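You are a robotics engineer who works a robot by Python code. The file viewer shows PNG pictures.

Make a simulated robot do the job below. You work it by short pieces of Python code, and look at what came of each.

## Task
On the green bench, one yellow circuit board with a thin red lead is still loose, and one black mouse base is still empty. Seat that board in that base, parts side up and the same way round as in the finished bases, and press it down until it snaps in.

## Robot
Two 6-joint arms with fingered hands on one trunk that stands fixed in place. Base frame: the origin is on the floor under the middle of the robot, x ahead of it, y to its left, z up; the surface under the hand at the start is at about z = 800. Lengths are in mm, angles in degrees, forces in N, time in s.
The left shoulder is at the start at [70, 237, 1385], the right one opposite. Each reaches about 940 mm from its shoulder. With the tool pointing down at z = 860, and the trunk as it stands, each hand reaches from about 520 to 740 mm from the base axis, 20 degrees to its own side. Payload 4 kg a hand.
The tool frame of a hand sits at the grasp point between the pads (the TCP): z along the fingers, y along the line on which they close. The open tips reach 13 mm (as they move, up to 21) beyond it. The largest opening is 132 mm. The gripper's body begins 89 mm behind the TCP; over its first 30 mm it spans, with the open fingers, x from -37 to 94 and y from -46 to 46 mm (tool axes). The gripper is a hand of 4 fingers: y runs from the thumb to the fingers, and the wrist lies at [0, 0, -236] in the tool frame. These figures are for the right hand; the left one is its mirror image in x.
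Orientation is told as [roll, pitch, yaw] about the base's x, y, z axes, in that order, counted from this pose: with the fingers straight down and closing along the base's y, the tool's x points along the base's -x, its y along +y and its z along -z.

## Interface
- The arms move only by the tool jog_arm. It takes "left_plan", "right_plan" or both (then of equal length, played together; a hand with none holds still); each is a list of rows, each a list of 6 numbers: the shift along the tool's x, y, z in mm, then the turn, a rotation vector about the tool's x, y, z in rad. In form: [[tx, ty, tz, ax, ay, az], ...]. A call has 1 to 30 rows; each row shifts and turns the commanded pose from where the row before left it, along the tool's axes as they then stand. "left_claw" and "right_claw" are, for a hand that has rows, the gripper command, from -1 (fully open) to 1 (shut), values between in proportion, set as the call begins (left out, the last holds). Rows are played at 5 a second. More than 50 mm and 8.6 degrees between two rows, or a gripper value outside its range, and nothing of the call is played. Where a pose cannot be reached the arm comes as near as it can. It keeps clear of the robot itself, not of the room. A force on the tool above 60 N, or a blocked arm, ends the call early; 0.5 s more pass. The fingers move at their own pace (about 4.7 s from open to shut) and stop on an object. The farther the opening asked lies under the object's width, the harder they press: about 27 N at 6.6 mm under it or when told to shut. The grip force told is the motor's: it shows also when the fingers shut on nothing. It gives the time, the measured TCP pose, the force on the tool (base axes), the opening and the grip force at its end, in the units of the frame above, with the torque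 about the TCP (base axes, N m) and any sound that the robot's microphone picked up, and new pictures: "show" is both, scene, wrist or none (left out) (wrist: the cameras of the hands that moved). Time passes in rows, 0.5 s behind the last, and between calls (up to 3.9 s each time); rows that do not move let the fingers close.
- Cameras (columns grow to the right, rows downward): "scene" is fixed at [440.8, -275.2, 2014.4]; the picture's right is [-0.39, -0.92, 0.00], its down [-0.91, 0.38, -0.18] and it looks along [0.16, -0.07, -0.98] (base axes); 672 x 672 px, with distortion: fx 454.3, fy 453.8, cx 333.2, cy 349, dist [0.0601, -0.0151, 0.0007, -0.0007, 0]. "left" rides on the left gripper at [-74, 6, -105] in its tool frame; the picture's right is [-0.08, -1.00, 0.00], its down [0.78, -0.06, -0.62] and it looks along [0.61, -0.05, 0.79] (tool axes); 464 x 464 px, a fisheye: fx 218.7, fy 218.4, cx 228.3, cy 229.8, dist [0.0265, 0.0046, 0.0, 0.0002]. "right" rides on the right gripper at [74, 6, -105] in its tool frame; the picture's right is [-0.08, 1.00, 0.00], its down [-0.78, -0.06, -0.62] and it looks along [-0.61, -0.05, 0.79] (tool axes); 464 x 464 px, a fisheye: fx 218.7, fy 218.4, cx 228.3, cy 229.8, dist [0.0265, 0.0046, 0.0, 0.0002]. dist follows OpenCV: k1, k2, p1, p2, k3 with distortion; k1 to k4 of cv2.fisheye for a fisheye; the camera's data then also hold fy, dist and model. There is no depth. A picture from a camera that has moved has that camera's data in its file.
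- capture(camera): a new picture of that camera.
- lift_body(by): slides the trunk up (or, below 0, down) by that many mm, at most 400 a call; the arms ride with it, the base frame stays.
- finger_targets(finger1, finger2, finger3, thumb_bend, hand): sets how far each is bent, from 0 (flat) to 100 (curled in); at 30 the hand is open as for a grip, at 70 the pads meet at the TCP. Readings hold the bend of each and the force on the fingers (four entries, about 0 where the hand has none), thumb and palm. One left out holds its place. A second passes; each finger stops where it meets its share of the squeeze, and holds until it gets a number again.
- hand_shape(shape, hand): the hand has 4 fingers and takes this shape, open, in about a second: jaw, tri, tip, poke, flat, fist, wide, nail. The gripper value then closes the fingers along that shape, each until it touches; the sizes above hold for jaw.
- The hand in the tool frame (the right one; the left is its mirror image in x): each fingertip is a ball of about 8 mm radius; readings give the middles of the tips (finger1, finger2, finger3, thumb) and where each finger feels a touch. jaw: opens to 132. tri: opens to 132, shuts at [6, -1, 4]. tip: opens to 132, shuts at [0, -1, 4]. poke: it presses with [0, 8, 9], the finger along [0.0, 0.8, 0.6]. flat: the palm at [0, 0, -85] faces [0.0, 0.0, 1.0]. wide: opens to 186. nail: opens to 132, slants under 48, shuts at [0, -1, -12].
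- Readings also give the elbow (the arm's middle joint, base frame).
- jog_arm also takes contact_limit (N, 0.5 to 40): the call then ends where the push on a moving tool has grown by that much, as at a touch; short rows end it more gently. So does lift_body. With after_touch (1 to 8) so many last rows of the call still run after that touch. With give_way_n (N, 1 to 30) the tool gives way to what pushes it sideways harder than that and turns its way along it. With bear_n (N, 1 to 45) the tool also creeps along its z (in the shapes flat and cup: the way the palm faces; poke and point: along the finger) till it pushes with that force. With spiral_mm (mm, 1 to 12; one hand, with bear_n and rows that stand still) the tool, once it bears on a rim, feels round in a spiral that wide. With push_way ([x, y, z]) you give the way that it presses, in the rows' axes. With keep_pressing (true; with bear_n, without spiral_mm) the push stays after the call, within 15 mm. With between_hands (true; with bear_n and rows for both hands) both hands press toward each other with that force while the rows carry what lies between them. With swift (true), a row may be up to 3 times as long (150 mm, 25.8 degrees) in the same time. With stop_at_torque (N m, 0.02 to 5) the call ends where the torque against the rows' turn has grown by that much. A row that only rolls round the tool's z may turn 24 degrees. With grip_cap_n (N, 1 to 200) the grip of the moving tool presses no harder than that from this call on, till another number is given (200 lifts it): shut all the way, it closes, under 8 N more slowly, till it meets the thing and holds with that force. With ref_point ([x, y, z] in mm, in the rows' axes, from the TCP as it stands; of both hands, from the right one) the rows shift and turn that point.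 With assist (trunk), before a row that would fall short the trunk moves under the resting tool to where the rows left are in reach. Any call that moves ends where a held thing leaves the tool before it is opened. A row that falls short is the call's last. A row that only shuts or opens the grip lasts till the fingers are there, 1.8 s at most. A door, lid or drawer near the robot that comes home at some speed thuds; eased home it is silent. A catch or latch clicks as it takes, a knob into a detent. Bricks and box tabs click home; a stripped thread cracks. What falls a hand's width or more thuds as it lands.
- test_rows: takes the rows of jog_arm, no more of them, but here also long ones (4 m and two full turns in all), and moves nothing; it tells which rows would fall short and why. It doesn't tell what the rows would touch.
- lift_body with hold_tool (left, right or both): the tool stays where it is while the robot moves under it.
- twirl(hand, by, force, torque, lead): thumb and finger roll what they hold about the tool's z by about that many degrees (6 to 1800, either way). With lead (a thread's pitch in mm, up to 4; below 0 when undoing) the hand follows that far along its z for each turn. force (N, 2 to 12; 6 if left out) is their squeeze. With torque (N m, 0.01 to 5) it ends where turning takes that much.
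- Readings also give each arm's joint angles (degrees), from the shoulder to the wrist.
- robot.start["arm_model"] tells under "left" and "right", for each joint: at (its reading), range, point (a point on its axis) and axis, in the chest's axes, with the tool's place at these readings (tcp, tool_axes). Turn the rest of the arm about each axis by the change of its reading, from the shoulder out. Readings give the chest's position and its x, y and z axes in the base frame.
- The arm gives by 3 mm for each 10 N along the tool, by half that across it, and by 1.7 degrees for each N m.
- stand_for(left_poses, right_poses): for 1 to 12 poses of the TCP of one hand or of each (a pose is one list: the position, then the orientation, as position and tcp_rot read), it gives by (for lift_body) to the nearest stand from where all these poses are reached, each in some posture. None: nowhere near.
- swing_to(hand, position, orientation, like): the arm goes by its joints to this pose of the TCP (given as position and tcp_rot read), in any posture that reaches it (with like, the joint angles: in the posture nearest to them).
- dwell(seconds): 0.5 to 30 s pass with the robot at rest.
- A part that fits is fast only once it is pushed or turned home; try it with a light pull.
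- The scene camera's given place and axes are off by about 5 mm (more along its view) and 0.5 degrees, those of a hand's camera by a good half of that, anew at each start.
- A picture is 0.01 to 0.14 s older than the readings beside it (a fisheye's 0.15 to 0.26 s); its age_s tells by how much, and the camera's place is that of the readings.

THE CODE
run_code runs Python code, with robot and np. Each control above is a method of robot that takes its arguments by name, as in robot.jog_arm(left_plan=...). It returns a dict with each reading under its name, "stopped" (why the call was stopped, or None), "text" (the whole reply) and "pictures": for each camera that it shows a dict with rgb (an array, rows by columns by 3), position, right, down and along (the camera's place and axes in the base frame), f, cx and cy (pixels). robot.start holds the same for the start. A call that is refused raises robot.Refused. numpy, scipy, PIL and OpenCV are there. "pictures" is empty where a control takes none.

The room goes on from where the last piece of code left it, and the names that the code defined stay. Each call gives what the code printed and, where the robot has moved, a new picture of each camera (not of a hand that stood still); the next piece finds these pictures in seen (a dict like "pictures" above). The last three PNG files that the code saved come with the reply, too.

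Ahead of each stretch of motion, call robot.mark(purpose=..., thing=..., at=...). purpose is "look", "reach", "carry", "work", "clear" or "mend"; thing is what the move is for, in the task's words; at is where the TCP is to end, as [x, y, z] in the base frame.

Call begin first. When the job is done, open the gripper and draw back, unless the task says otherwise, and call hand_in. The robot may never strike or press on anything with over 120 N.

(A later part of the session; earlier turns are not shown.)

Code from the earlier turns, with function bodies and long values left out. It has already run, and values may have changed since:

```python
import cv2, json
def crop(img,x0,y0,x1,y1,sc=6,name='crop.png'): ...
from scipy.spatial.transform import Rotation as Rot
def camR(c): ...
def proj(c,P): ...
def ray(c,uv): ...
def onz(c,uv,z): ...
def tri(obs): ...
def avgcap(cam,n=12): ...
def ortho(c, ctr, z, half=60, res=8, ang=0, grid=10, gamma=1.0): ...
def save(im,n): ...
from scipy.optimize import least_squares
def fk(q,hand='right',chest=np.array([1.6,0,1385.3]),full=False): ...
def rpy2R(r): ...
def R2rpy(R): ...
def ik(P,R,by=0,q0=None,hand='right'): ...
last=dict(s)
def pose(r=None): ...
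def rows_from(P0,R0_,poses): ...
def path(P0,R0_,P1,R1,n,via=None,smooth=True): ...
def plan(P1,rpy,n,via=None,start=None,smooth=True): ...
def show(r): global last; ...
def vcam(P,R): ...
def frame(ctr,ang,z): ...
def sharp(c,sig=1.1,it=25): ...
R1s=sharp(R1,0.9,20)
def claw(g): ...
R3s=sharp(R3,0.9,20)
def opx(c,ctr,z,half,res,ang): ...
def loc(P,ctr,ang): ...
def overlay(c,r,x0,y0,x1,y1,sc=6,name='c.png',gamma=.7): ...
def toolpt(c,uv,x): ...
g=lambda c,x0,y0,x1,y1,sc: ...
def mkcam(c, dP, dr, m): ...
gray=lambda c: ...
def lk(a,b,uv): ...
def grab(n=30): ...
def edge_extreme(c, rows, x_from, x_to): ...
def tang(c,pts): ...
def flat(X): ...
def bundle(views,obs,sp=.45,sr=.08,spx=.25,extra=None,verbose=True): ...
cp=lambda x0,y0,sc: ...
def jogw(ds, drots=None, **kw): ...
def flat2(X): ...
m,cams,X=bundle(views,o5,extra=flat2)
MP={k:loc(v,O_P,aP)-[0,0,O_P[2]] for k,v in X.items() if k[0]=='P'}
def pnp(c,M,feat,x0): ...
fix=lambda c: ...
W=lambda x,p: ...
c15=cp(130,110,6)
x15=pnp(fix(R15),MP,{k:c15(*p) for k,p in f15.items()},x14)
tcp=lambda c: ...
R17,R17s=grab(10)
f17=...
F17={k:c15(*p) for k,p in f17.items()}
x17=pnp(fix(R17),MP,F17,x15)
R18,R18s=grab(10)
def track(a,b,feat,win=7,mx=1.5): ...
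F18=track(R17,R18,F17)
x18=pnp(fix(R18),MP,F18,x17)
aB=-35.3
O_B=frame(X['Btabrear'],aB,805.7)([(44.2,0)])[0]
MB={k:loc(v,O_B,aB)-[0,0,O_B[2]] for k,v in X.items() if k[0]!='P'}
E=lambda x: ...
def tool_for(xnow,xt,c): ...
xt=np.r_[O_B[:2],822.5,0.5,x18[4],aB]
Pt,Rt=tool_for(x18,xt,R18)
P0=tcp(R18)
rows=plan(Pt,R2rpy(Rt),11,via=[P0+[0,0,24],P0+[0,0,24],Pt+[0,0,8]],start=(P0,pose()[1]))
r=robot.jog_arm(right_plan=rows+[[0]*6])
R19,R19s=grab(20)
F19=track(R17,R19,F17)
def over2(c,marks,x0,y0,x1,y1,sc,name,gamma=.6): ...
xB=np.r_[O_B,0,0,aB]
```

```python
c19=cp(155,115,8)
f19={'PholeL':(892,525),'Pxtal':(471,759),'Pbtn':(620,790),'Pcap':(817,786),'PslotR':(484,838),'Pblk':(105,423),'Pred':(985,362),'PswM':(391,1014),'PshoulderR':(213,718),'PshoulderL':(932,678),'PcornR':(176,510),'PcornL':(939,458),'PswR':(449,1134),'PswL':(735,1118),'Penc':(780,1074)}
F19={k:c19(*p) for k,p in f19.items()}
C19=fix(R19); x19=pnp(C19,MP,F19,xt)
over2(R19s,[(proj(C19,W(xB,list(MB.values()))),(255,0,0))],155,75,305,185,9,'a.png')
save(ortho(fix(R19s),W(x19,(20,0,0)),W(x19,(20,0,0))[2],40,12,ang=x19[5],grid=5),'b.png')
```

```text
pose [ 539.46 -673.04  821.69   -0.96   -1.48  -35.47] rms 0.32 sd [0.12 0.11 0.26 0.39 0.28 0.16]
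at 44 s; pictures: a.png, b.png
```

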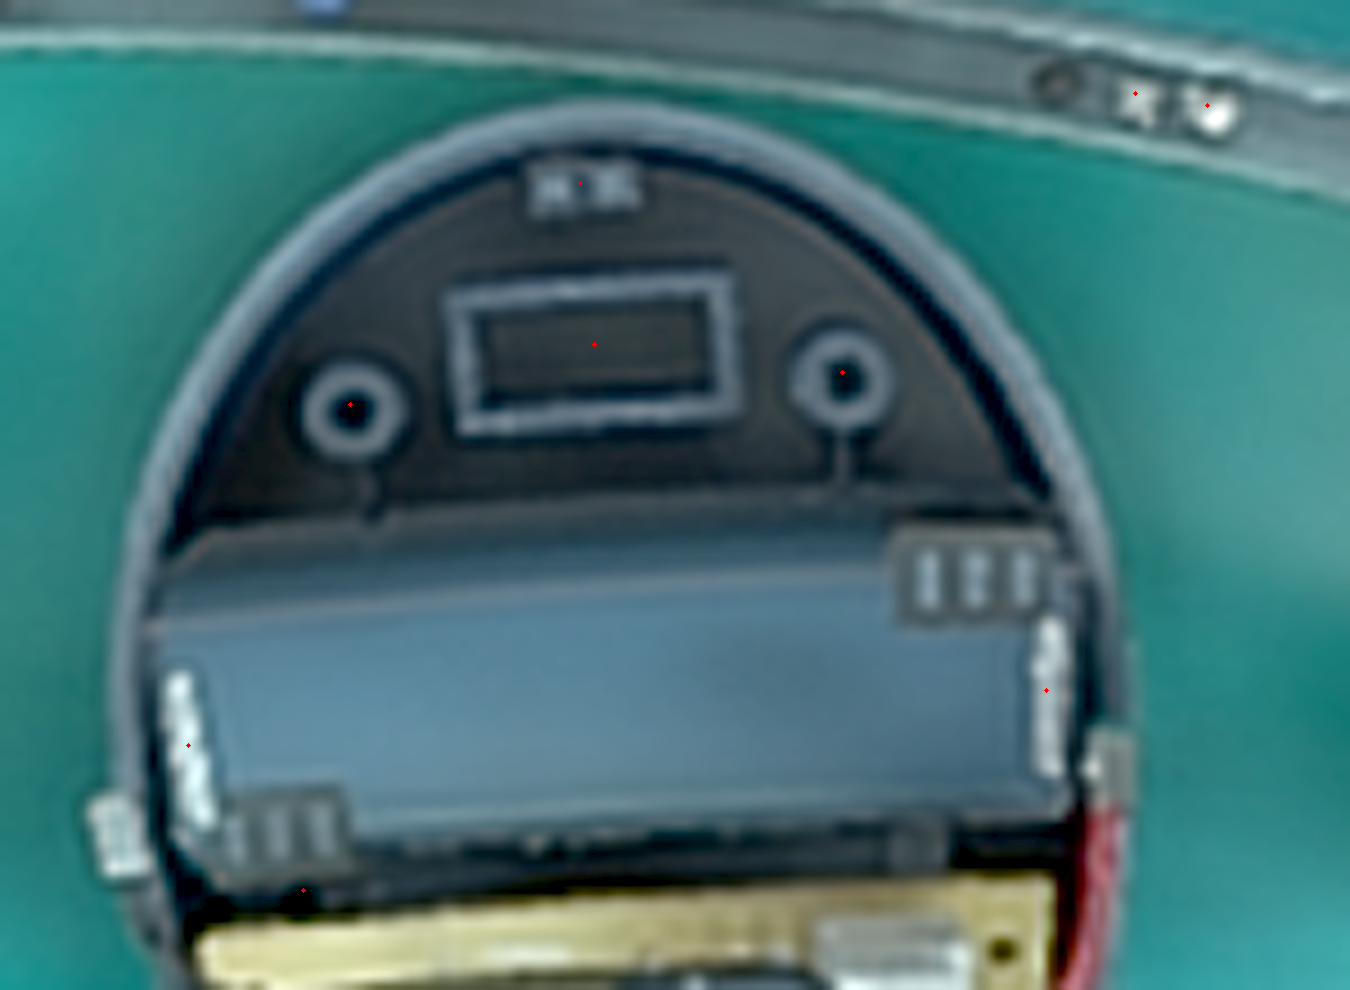

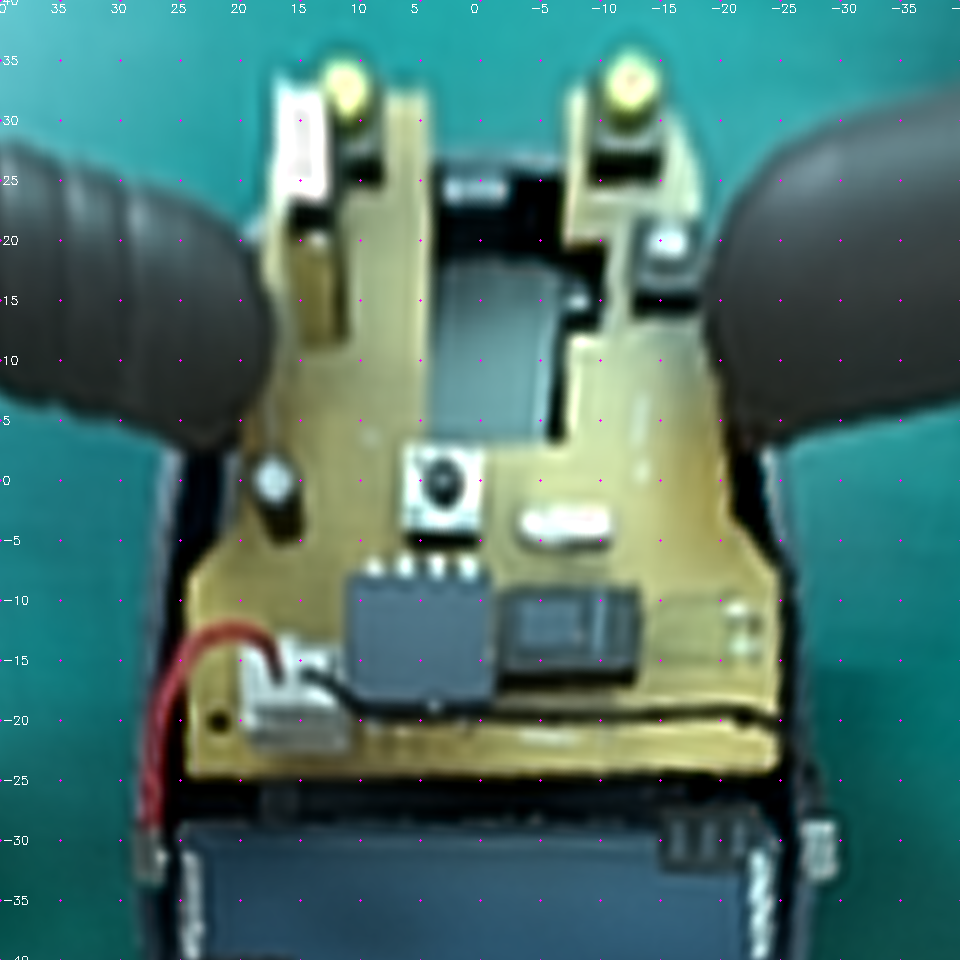

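```python
ca=cp(155,75,9)
FB19={k:ca(*p) for k,p in {'BbossR':(353,411),'BbossL':(843,380),'Brect':(594,351),'Btabrear':(584,188),'BcontR':(190,749),'BcontL':(1051,696),'s1':(1139,101),'s2':(1211,112)}.items()}
FB19['Btabfront']=c19(600,1049); FB19['Bposttop2']=c19(482,964)
xB19=pnp(C19,MB,FB19,xB)
def pnp4(c,M,feat,x0):
    ks=list(feat); A=np.array([M[k] for k in ks]); U=np.array([feat[k] for k in ks])
    ex=lambda y:np.r_[y[:3],0,0,y[3]]
    r=least_squares(lambda y:(proj(c,W(ex(y),A))-U).ravel(),x0[[0,1,2,5]],loss='soft_l1',f_scale=.4); print('flat pose',ex(r.x),'rms',np.sqrt(np.mean(r.fun**2)).round(2)); return ex(r.x)
xB19=pnp4(C19,MB,FB19,xB)
def rel(xp,xb):
    pts=np.array([(0,21.8,0),(0,-21.8,0),(22,0,0),(35.5,-9,0),(52,0,0)])
    d=(W(xp,pts)-xb[:3])@E(xb)-pts
    print('offsets holeL, holeR, mid, notch, front\n',d,'\nrel rpy',Rot.from_matrix(E(xb).T@E(xp)).as_euler('xyz',degrees=True)); return d
d=rel(x19,xB19)
outline=np.array([(-4.35,24.8,0),(11.8,24.8,0),(16.5,20.5,0),(44,18,0),(52,15,0),(52,4.3,0),(23.1,4.3,0),(23.1,-6.9,0),(31.7,-6.9,0),(31.7,-10.3,0),(39.2,-10.3,0),(39.2,-6.9,0),(52,-6.9,0),(52,-15,0),(44,-18,0),(16.5,-20.5,0),(11.8,-24.8,0),(-4.35,-24.8,0)])
def orthoB(c,xb,z,res=9,half=40):
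    im=ortho(c,W(xb,(20,0,0)),xb[2]+z,half,res,ang=xb[5],grid=0,gamma=.6).copy()
    p=np.c_[(half-outline[:,1])*res-.5,(half-(outline[:,0]-20))*res-.5]
    cv2.polylines(im,[np.round(p).astype(np.int32)],True,(255,255,0),1); return im
withpose=lambda cs,c:dict(cs,**{k:c[k] for k in ('position','right','down','along')})
save(np.hstack([orthoB(withpose(R1s,cams['1']),xB,2.5),orthoB(withpose(R3s,cams['3']),xB,2.5)]),'a.png')
save(np.hstack([orthoB(withpose(R1s,cams['1']),xB,-4.2),orthoB(withpose(R3s,cams['3']),xB,10.5)]),'b.png')
```

```text
pose [ 540.25 -673.6   805.67   -0.83   -0.14  -35.48] rms 2.57 sd [0.11 0.12 0.3  0.95 0.32 0.15]
flat pose [ 540.27 -673.51  805.79    0.      0.    -35.39] rms 2.57
offsets holeL, holeR, mid, notch, front
 [[-0.89 -0.08 15.54]
 [-0.97 -0.08 16.27]
 [-0.93 -0.11 16.47]
 [-0.95 -0.13 16.97]
 [-0.94 -0.15 17.25]] 
rel rpy [-0.96 -1.48 -0.08]
at 44 s; pictures: a.png, b.png
```

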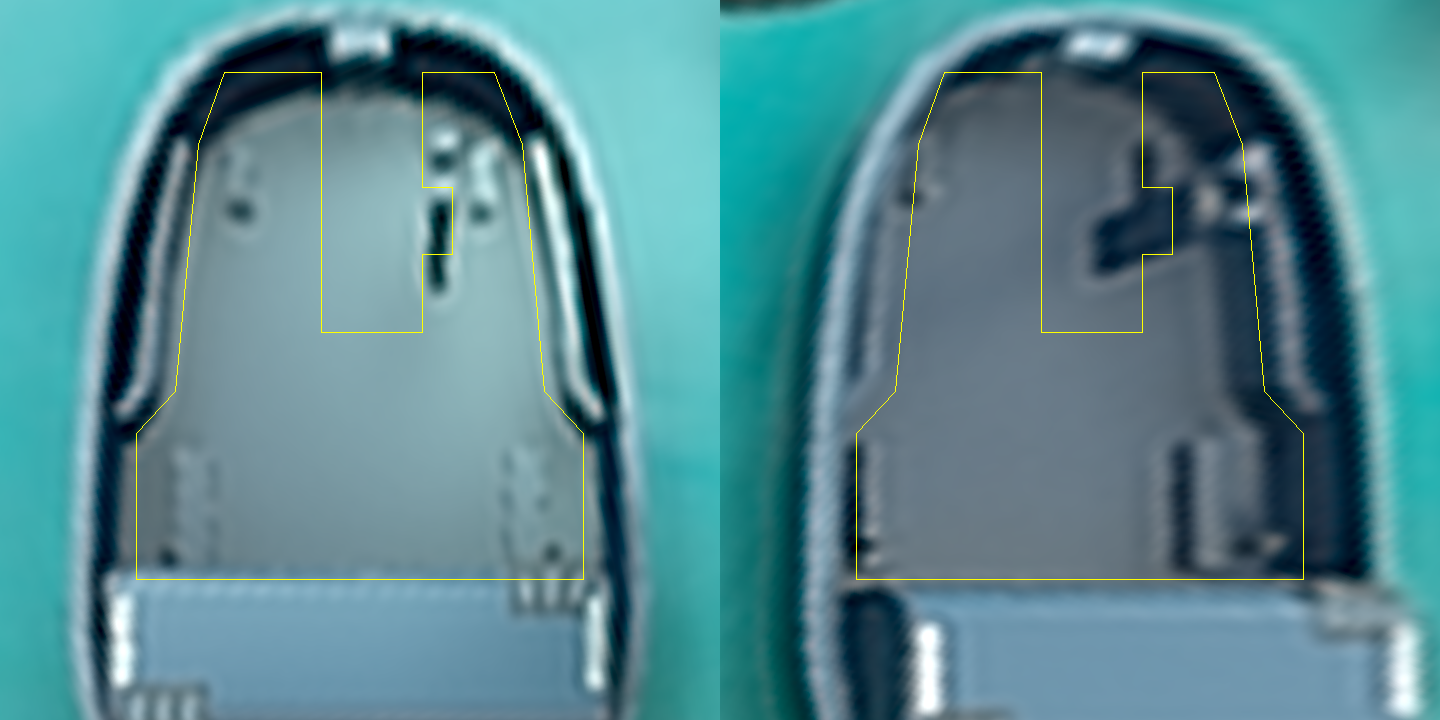

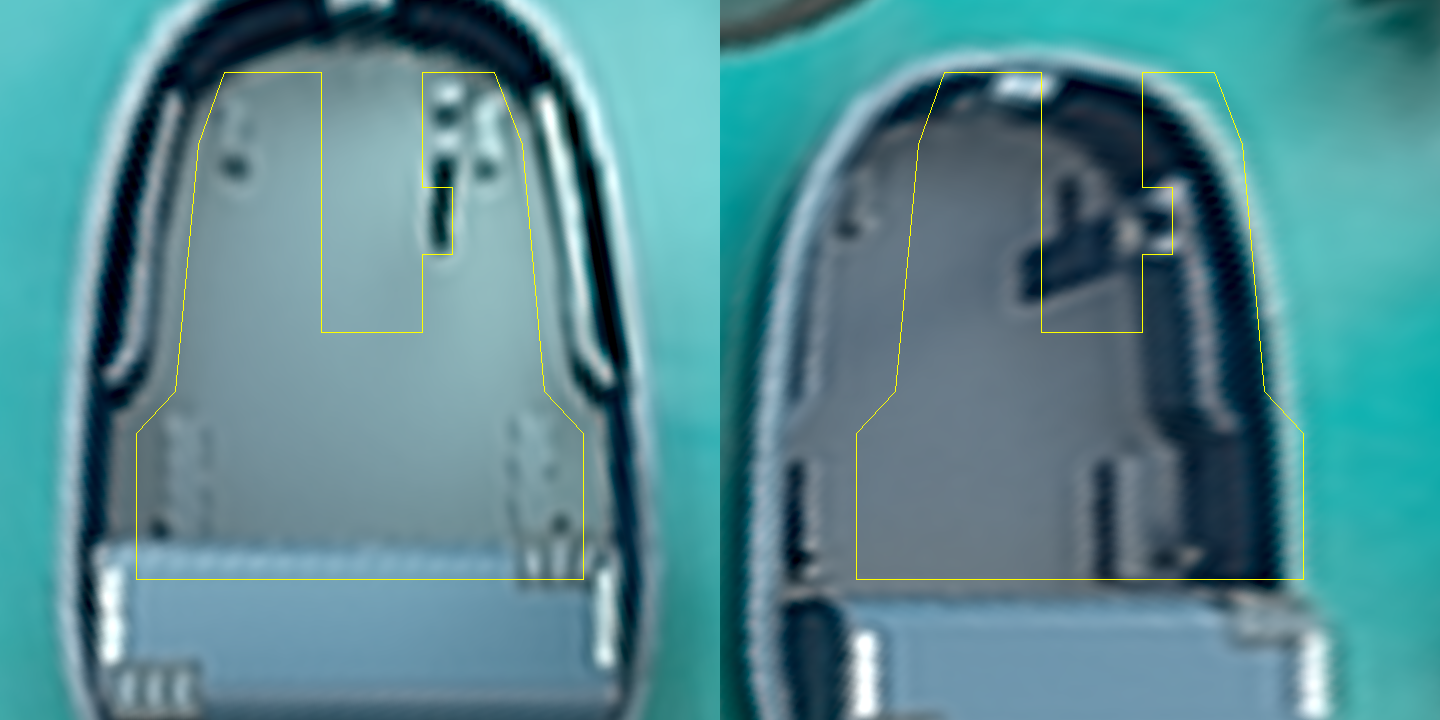

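```python
FB19['s1'],FB19['s2']=FB19['s2'],FB19['s1']
xB19=pnp4(C19,MB,FB19,xB); d=rel(x19,xB19)
EB=E(xB19)
robot.mark(purpose='carry',thing='loose yellow circuit board',at=[562.2,-687.6,809])
jogw([EB@v for v in ([-.6*d[2,0],-.6*d[2,1],-.7],[-.4*d[2,0],-.4*d[2,1],-1.5],[0,0,-2],[0,0,-1.5],[0,0,-.6])],[EB@v for v in ([.5,.6,0],[.4,.6,0],[0,0,0],[0,0,0],[0,0,0])],contact_limit=2)
def track2(a,b,feat,pred,win=7,mx=2.):
    ks=list(feat); p=np.float32([feat[k] for k in ks]); q0=np.float32([pred[k] for k in ks])
    q=cv2.calcOpticalFlowPyrLK(np.ascontiguousarray(a['rgb'][...,0]),np.ascontiguousarray(b['rgb'][...,0]),p,q0.copy(),winSize=(win,win),maxLevel=0,flags=cv2.OPTFLOW_USE_INITIAL_FLOW)[0]
    d=q-q0; md=np.median(d,0)
    return {k:v for k,v,e in zip(ks,q,d) if np.linalg.norm(e-md)<mx}
R20,R20s=grab(20); C20=fix(R20)
F20=track(R19,R20,F19); print(len(F20)); x20=pnp(C20,MP,F20,x19)
FB20=track2(R19,R20,FB19,{k:proj(C20,W(xB19,MB[k])) for k in FB19},win=13,mx=1); print(list(FB20)); xB20=pnp4(C20,MB,FB20,xB19)
d=rel(x20,xB20)
over2(R20s,[(proj(C20,W(xB20,list(MB.values()))),(255,0,0)),(list(F20.values()),(255,0,255))],155,115,305,275,8,'b.png')
```

```text
flat pose [ 540.26 -673.5   805.83    0.      0.    -35.42] rms 0.16
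offsets holeL, holeR, mid, notch, front
 [[-0.89 -0.09 15.5 ]
 [-0.95 -0.08 16.23]
 [-0.93 -0.1  16.43]
 [-0.94 -0.11 16.93]
 [-0.94 -0.12 17.21]] 
rel rpy [-0.96 -1.48 -0.04]
time: 46.4
right_position: [561.8, -689.7, 812.7]
right_tcp_rot: [1.3, 1.3, -33.5]
right_wrist_force: [0.0, -0.1, -0.4]
right_wrist_torque: [-0.02, -0.02, -0.02]
right_finger_gap: 30.6
right_gripper_force: 4.8
right_shape: nail
right_bend: [17.0, 65.0, 13.0, 47.0]
right_finger forces: [0.0, 4.5, 0.0, 0.0, 4.4, 0.0]
right_fingertips: [[22.8, 86.6, 0.9], [0.0, 22.0, -9.4], [-23.2, 90.2, -1.3], [0.5, -26.7, -12.0]]
right_touch: [-, [5.1, 19.4, -1.4], -, [6.1, -20.9, -3.0]]
right_joint angles: [52.3, 45.0, 0.0, 37.1, 27.2, -98.8, -90.9]
right_elbow: [289.5, -490.5, 1030.9]
right joints allow a turn about the tool's z of: [260.0, -80.0]
trunk travel left (down, up): [-647.0, 293.0]
chest position: [-0.4, 0.2, 1165.2]
chest axes: [[1.0, 0.0003, -0.0003], [-0.0003, 1.0, 0.0002], [0.0003, -0.0002, 1.0]]
cam [ 505.3 -645.8  921.7] [  73.8     7.86 -107.2 ]
13
pose [ 540.93 -674.42  816.83   -0.24   -0.27  -35.31] rms 0.36 sd [0.18 0.11 0.37 0.55 0.41 0.25]
['BbossR', 'BbossL', 'Btabrear', 'BcontR', 'BcontL', 's1', 's2']
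flat pose [ 539.44 -674.44  805.99    0.      0.    -35.26] rms 0.48
offsets holeL, holeR, mid, notch, front
 [[ 1.22  0.88 10.75]
 [ 1.19  0.88 10.93]
 [ 1.21  0.87 10.94]
 [ 1.2   0.85 11.04]
 [ 1.21  0.84 11.08]] 
rel rpy [-0.24 -0.27 -0.04]
at 46 s; pictures: scene, right, b.png
```

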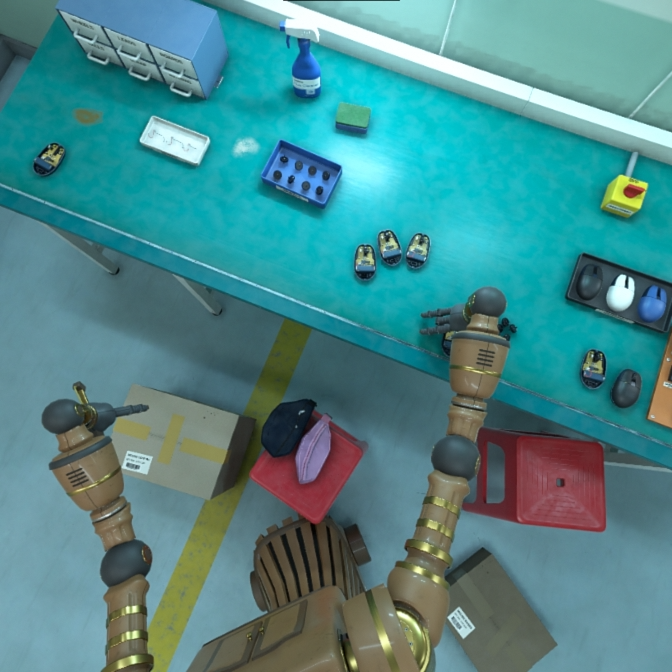

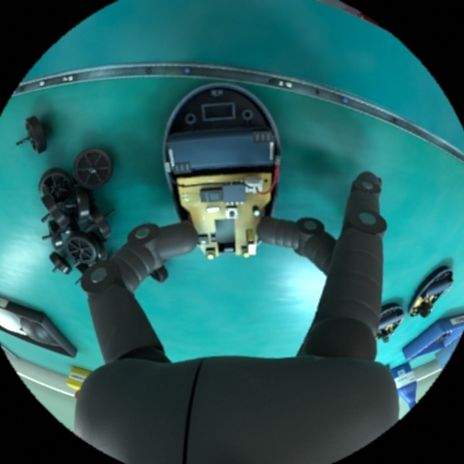

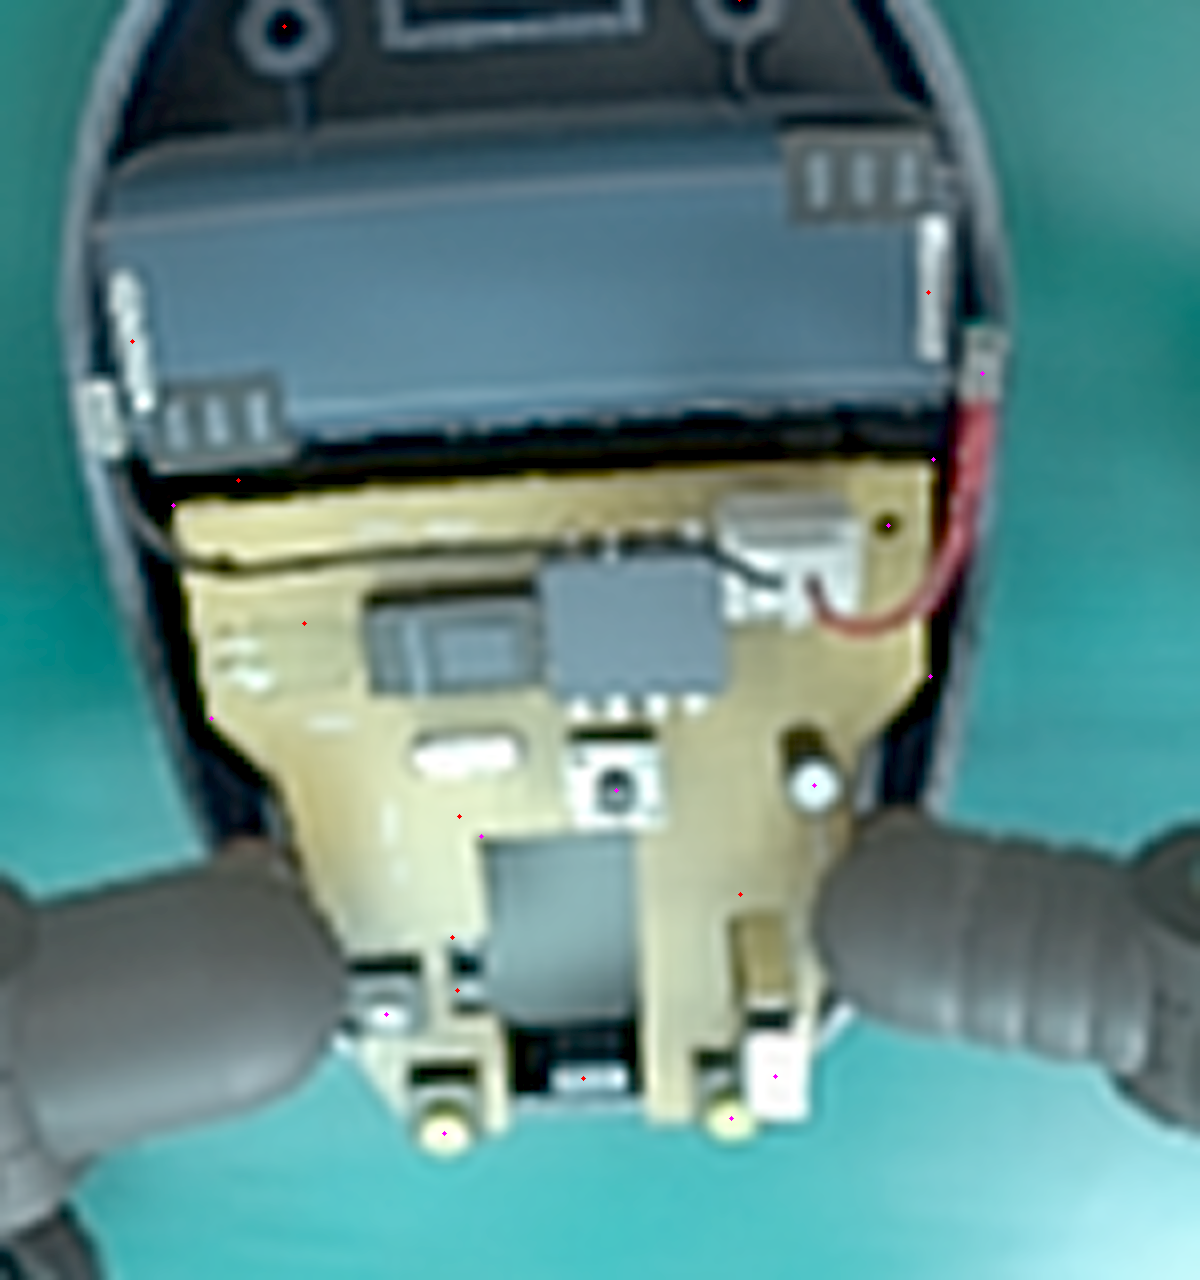

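```python
jogw([EB@v for v in ([-.7,-.5,-.3],[-.3,-.2,-1.2],[0,0,-1.5],[0,0,-.5])],contact_limit=2)
def measure(prevB,name='b.png'):
    c,cs=grab(20); C=fix(c)
    F=track(R19,c,F19); print(len(F)); xp=pnp(C,MP,F,x19)
    FB=track2(R19,c,FB19,{k:proj(C,W(prevB,MB[k])) for k in FB19},win=13,mx=1); print(list(FB)); xb=pnp4(C,MB,FB,prevB)
    d=rel(xp,xb)
    over2(cs,[(proj(C,W(xb,list(MB.values()))),(255,0,0)),(proj(C,W(xp,list(MP.values()))),(255,0,255))],150,80,310,280,7,name)
    return c,cs,xp,xb,d
R21,R21s,x21,xB21,d=measure(xB20)
```

```text
time: 47.7
right_position: [562.4, -687.8, 810.9]
right_tcp_rot: [1.3, 1.4, -33.3]
right_wrist_force: [0.0, 0.2, 0.3]
right_wrist_torque: [0.01, -0.02, 0.0]
right_finger_gap: 30.6
right_gripper_force: 5.1
right_shape: nail
right_bend: [17.0, 65.0, 13.0, 47.0]
right_finger forces: [0.0, 4.4, 0.0, 0.0, 4.4, 0.0]
right_fingertips: [[22.8, 86.6, 0.9], [0.0, 22.0, -9.4], [-23.2, 90.2, -1.3], [0.5, -26.7, -12.0]]
right_touch: [-, [5.0, 18.8, -2.2], -, [6.1, -20.8, -2.7]]
right_joint angles: [51.9, 44.8, 0.0, 37.1, 27.3, -98.5, -90.9]
right_elbow: [289.7, -491.5, 1031.6]
right joints allow a turn about the tool's z of: [260.0, -80.0]
trunk travel left (down, up): [-647.0, 293.0]
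chest position: [-0.7, 0.1, 1165.2]
chest axes: [[1.0, -0.0007, -0.0001], [0.0007, 1.0, 0.0002], [0.0001, -0.0002, 1.0]]
cam [ 503.7 -644.5  917.3] [  75.41    6.33 -104.47]
13
pose [ 539.53 -672.94  812.38    0.67   -0.91  -35.12] rms 0.42 sd [0.2  0.12 0.4  0.65 0.41 0.3 ]
['BbossR', 'BbossL', 'Btabrear', 's1', 's2', 'Btabfront']
flat pose [ 539.76 -672.44  805.37    0.      0.    -35.27] rms 0.17
offsets holeL, holeR, mid, notch, front
 [[ 0.03 -0.54  7.27]
 [ 0.15 -0.54  6.76]
 [ 0.09 -0.48  7.36]
 [ 0.11 -0.45  7.47]
 [ 0.08 -0.41  7.84]] 
rel rpy [ 0.67 -0.91  0.14]
at 48 s; pictures: scene, right, b.png
```

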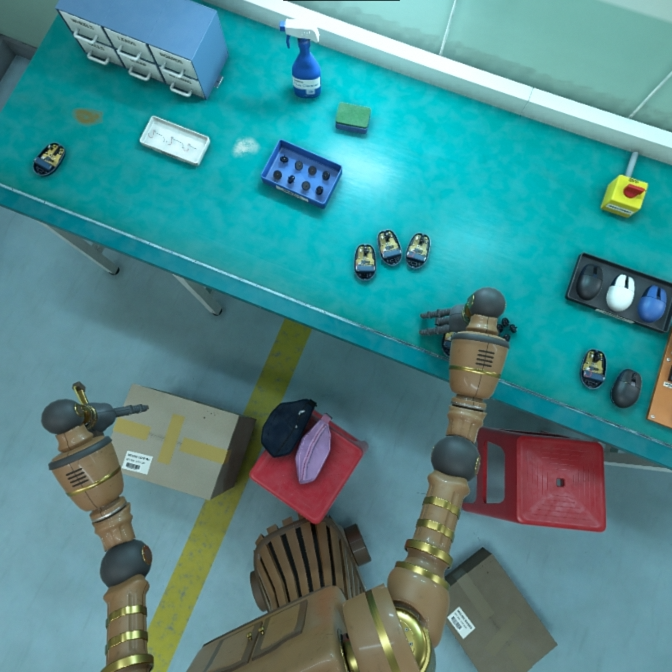

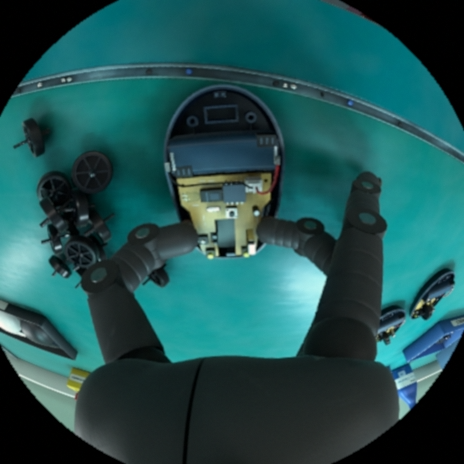

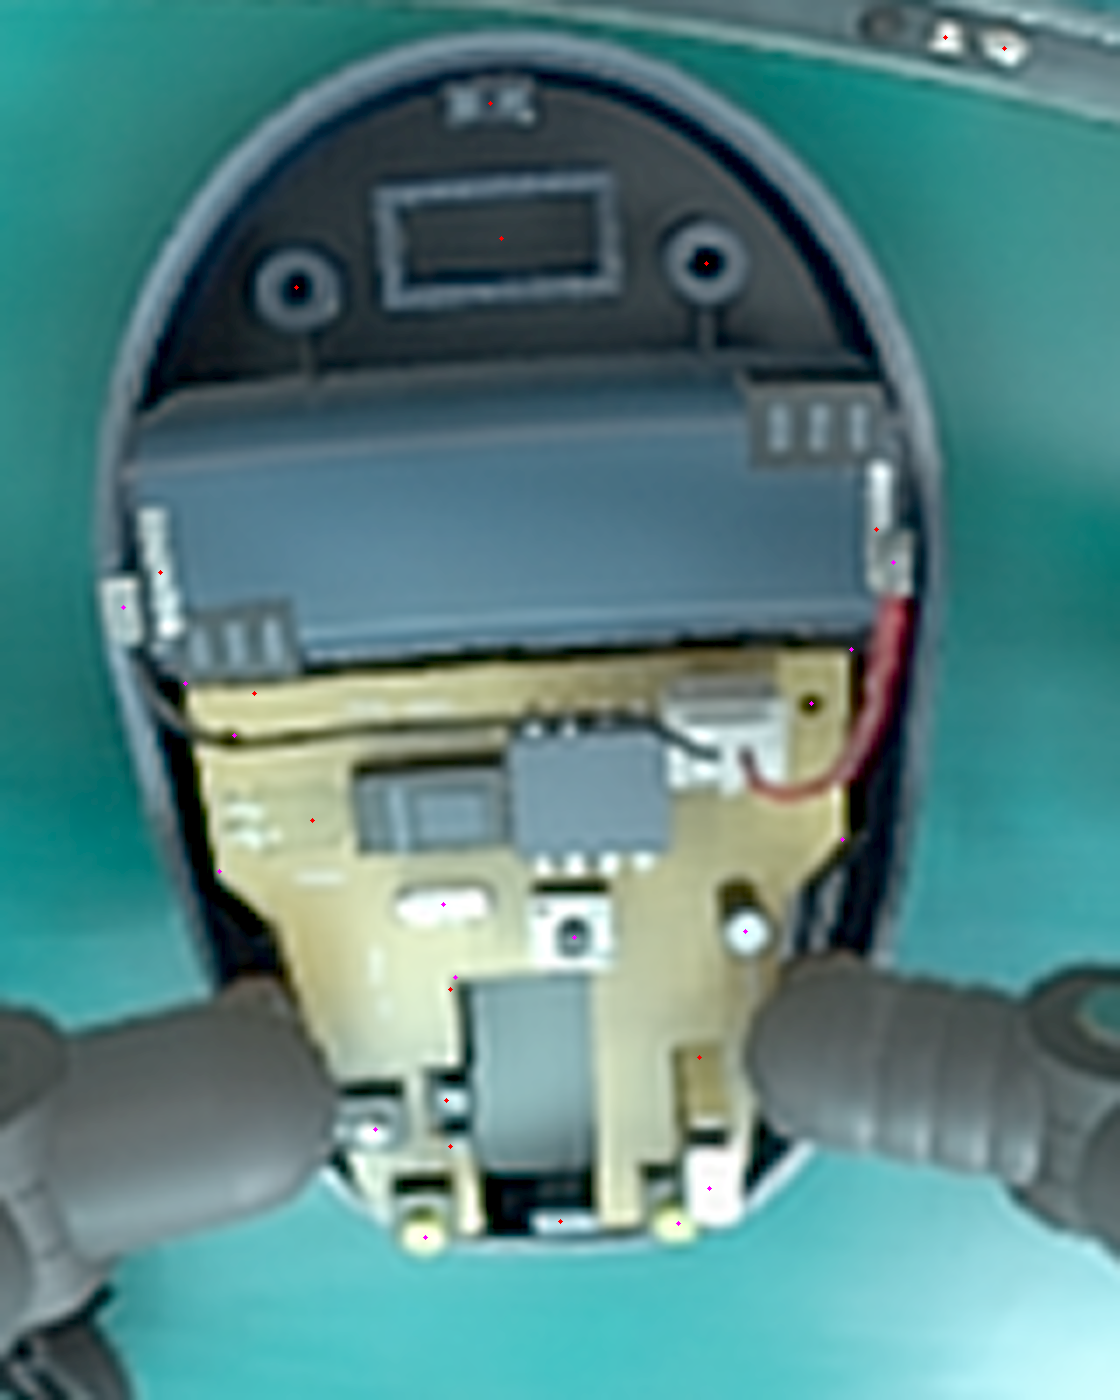

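```python
jogw([EB@v for v in ([0,.2,-.7],[0,.1,-.7],[0,0,-.6],[0,0,-.5],[0,0,-.3])],contact_limit=1.2)
R22,R22s,x22,xB22,d=measure(xB21)
```

```text
time: 49.0
right_position: [563.1, -688.8, 809.7]
right_tcp_rot: [1.2, 1.3, -33.6]
right_wrist_force: [0.0, 0.2, 1.1]
right_wrist_torque: [-0.04, -0.01, 0.01]
right_finger_gap: 30.6
right_gripper_force: 5.5
right_shape: nail
right_bend: [17.0, 65.0, 13.0, 46.0]
right_finger forces: [0.0, 4.6, 0.0, 0.1, 5.5, 0.1]
right_fingertips: [[22.8, 86.6, 0.9], [0.0, 22.0, -9.4], [-23.2, 90.2, -1.3], [0.5, -26.7, -12.0]]
right_touch: [-, [4.6, 18.6, -2.2], -, [5.0, -21.9, -3.1]]
right_joint angles: [51.9, 44.8, 0.0, 36.8, 27.2, -98.2, -91.0]
right_elbow: [288.4, -491.1, 1030.4]
right joints allow a turn about the tool's z of: [260.0, -80.0]
trunk travel left (down, up): [-647.0, 293.0]
chest position: [0.1, 0.5, 1165.3]
chest axes: [[1.0, -0.0009, -0.0003], [0.0009, 1.0, -0.0001], [0.0003, 0.0001, 1.0]]
stopped in row 4 (right hand): the force on the tool changed by as much as was asked; the commanded pose now lies on the row's line, as far along as the tool got
cam [ 505.7 -645.1  917.1] [  74.41    6.85 -105.62]
12
pose [ 541.3  -674.    811.68    0.41   -1.28  -35.34] rms 0.46 sd [0.22 0.12 0.46 0.65 0.44 0.27]
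['BbossL', 'Btabrear', 'BcontL', 's1', 's2', 'Btabfront']
flat pose [ 541.15 -673.46  806.31    0.      0.    -35.12] rms 0.37
offsets holeL, holeR, mid, notch, front
 [[ 0.52 -0.36  5.53]
 [ 0.35 -0.35  5.22]
 [ 0.43 -0.44  5.86]
 [ 0.39 -0.49  6.1 ]
 [ 0.42 -0.56  6.53]] 
rel rpy [ 0.41 -1.28 -0.22]
at 49 s; pictures: scene, b.png
```

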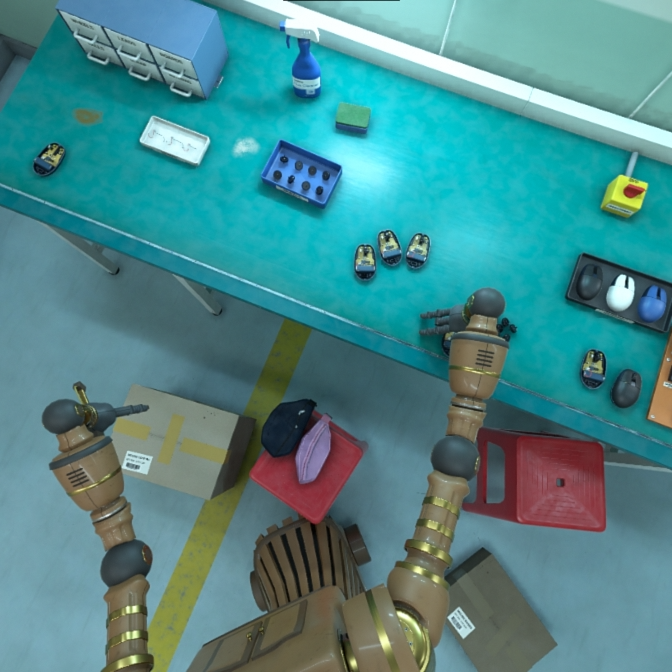

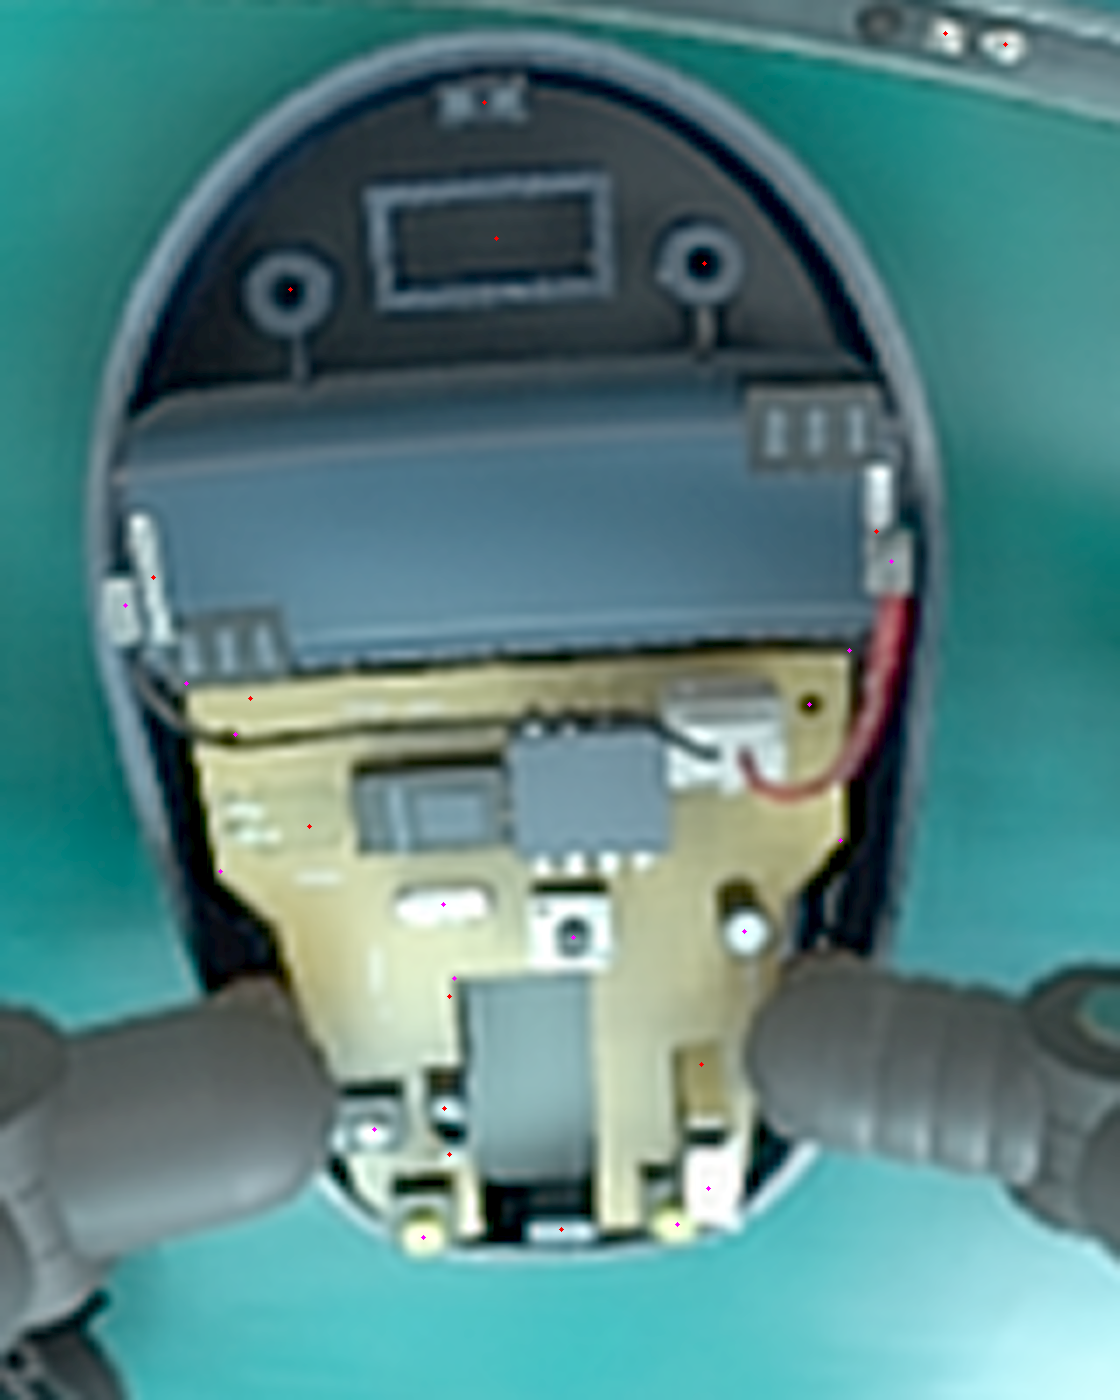

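```python
jogw([EB@np.array([-.2,.1,.5])])
if abs(last['right_finger forces'][4]-last['right_finger forces'][1])<0.5:
    r=robot.jog_arm(right_plan=[[0]*6]*3,right_claw=claw(39)); show(r)
R23,R23s=grab(20)
over2(R23s,[],150,80,310,280,7,'b.png')
```

```text
time: 49.7
right_position: [561.8, -687.8, 809.1]
right_tcp_rot: [1.2, 1.3, -33.6]
right_wrist_force: [0.2, 0.2, -0.9]
right_wrist_torque: [0.05, 0.02, -0.03]
right_finger_gap: 30.6
right_gripper_force: 4.9
right_shape: nail
right_bend: [17.0, 66.0, 13.0, 46.0]
right_finger forces: [0.1, 4.5, 0.0, 0.0, 4.5, 0.0]
right_fingertips: [[22.8, 86.6, 0.9], [0.0, 22.0, -9.4], [-23.2, 90.2, -1.3], [0.5, -26.7, -12.0]]
right_touch: [-, [4.8, 18.9, -2.5], -, [5.5, -21.1, -2.9]]
right_joint angles: [51.8, 44.9, 0.0, 37.0, 27.4, -98.4, -90.8]
right_elbow: [288.5, -490.9, 1030.1]
right joints allow a turn about the tool's z of: [260.0, -80.0]
trunk travel left (down, up): [-647.0, 293.0]
chest position: [-0.4, 0.3, 1165.2]
chest axes: [[1.0, 0.001, -0.0008], [-0.001, 1.0, 0.0], [0.0008, 0.0, 1.0]]
time: 51.2
right_position: [561.7, -687.5, 809.3]
right_tcp_rot: [1.3, 1.3, -33.5]
right_wrist_force: [0.6, -0.5, 0.3]
right_mean force: [0.05, -0.14, -0.03]
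right_wrist_torque: [0.04, 0.01, -0.01]
right_finger_gap: 38.9
right_gripper_force: 0.2
right_shape: nail
right_bend: [4.0, 63.0, 1.0, 45.0]
right_finger forces: [0.1, 0.0, 0.0, 0.0, 0.0, 0.0]
right_fingertips: [[22.4, 99.2, -9.6], [-0.5, 26.8, -10.7], [-23.2, 101.6, -11.3], [0.6, -29.3, -13.1]]
right_joint angles: [51.7, 44.9, 0.0, 37.3, 27.5, -98.5, -90.8]
right_elbow: [288.5, -490.9, 1030.1]
right joints allow a turn about the tool's z of: [260.0, -80.0]
trunk travel left (down, up): [-647.0, 293.0]
chest position: [-0.4, 0.3, 1165.2]
chest axes: [[1.0, 0.0003, -0.0004], [-0.0003, 1.0, 0.0001], [0.0004, -0.0001, 1.0]]
cam [ 504.  -644.7  917. ] [  74.16    6.25 -105.93]
at 51 s; pictures: scene, right, b.png
```

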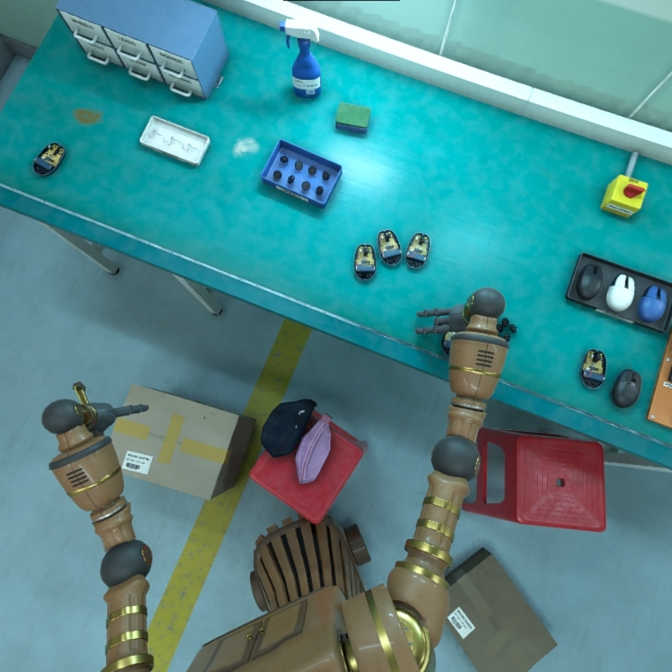

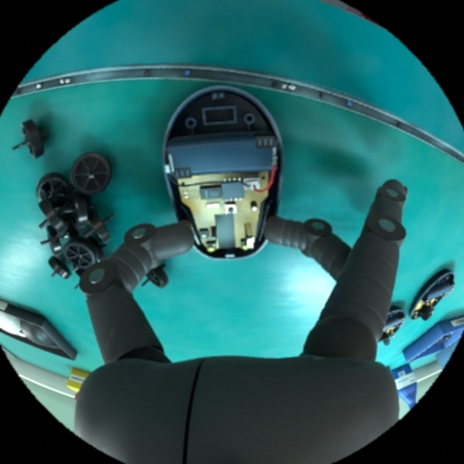

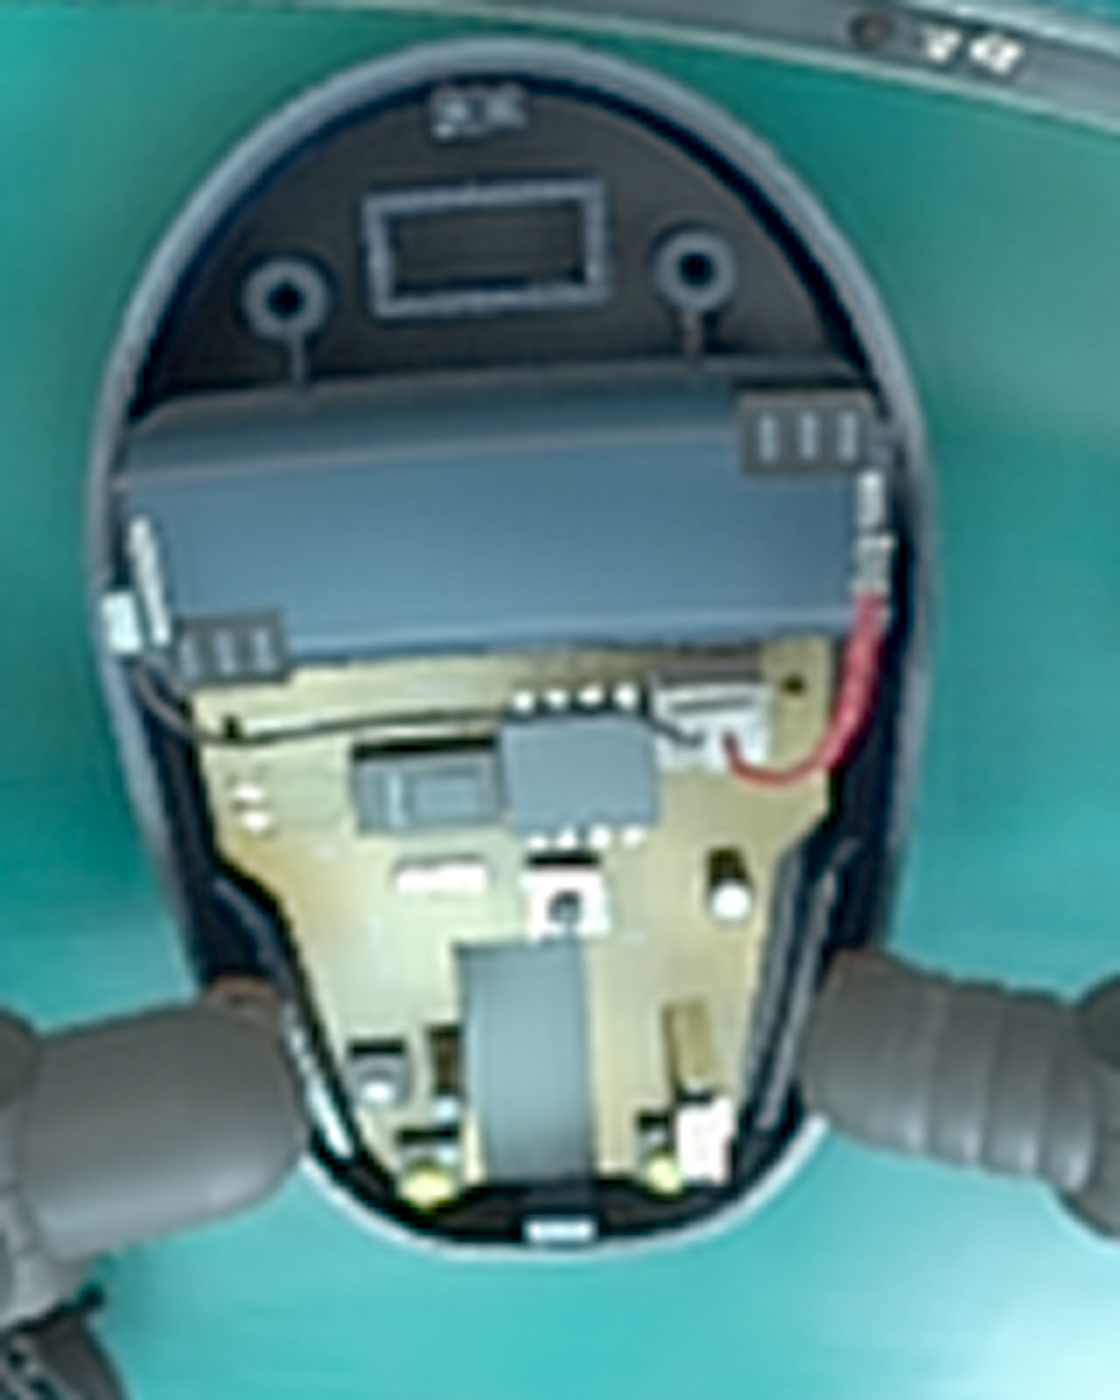

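```python
c23=cp(150,80,7)
f23={'PholeL':(793,685),'PholeR':(231,725),'Pxtal':(441,879),'Pbtn':(566,908),'Pcap':(732,902),'PslotR':(456,948),'Pblk':(122,621),'PswM':(377,1088),'PshoulderR':(217,850),'PshoulderL':(829,812),'PswR':(427,1186),'PswL':(664,1170),'Penc':(703,1140)}
fb23={'BbossR':(286,299),'BbossL':(694,269),'Brect':(485,248),'Btabrear':(478,113),'BcontR':(150,582),'Btabfront':(560,1230),'Bposttop1':(447,1106)}
F23={k:c23(*p) for k,p in f23.items()}; FB23={k:c23(*p) for k,p in fb23.items()}
C23=fix(R23); x23=pnp(C23,MP,F23,xB); xB23=pnp4(C23,MB,FB23,xB); d=rel(x23,xB23)
save(ortho(fix(R23s),W(xB23,(20,0,0)),xB23[2]+1,40,12,ang=xB23[5],grid=5,gamma=.6),'a.png')
```

```text
pose [ 539.17 -674.1   809.1    -0.55    4.5   -34.67] rms 0.34 sd [0.15 0.17 0.41 0.46 0.35 0.22]
flat pose [ 539.95 -673.85  805.27    0.      0.    -34.7 ] rms 0.28
offsets holeL, holeR, mid, notch, front
 [[-0.53 -0.65  3.61]
 [-0.48 -0.65  4.03]
 [-0.57 -0.64  2.1 ]
 [-0.6  -0.63  1.12]
 [-0.66 -0.63 -0.26]] 
rel rpy [-0.55  4.5   0.03]
at 51 s; pictures: a.png
```

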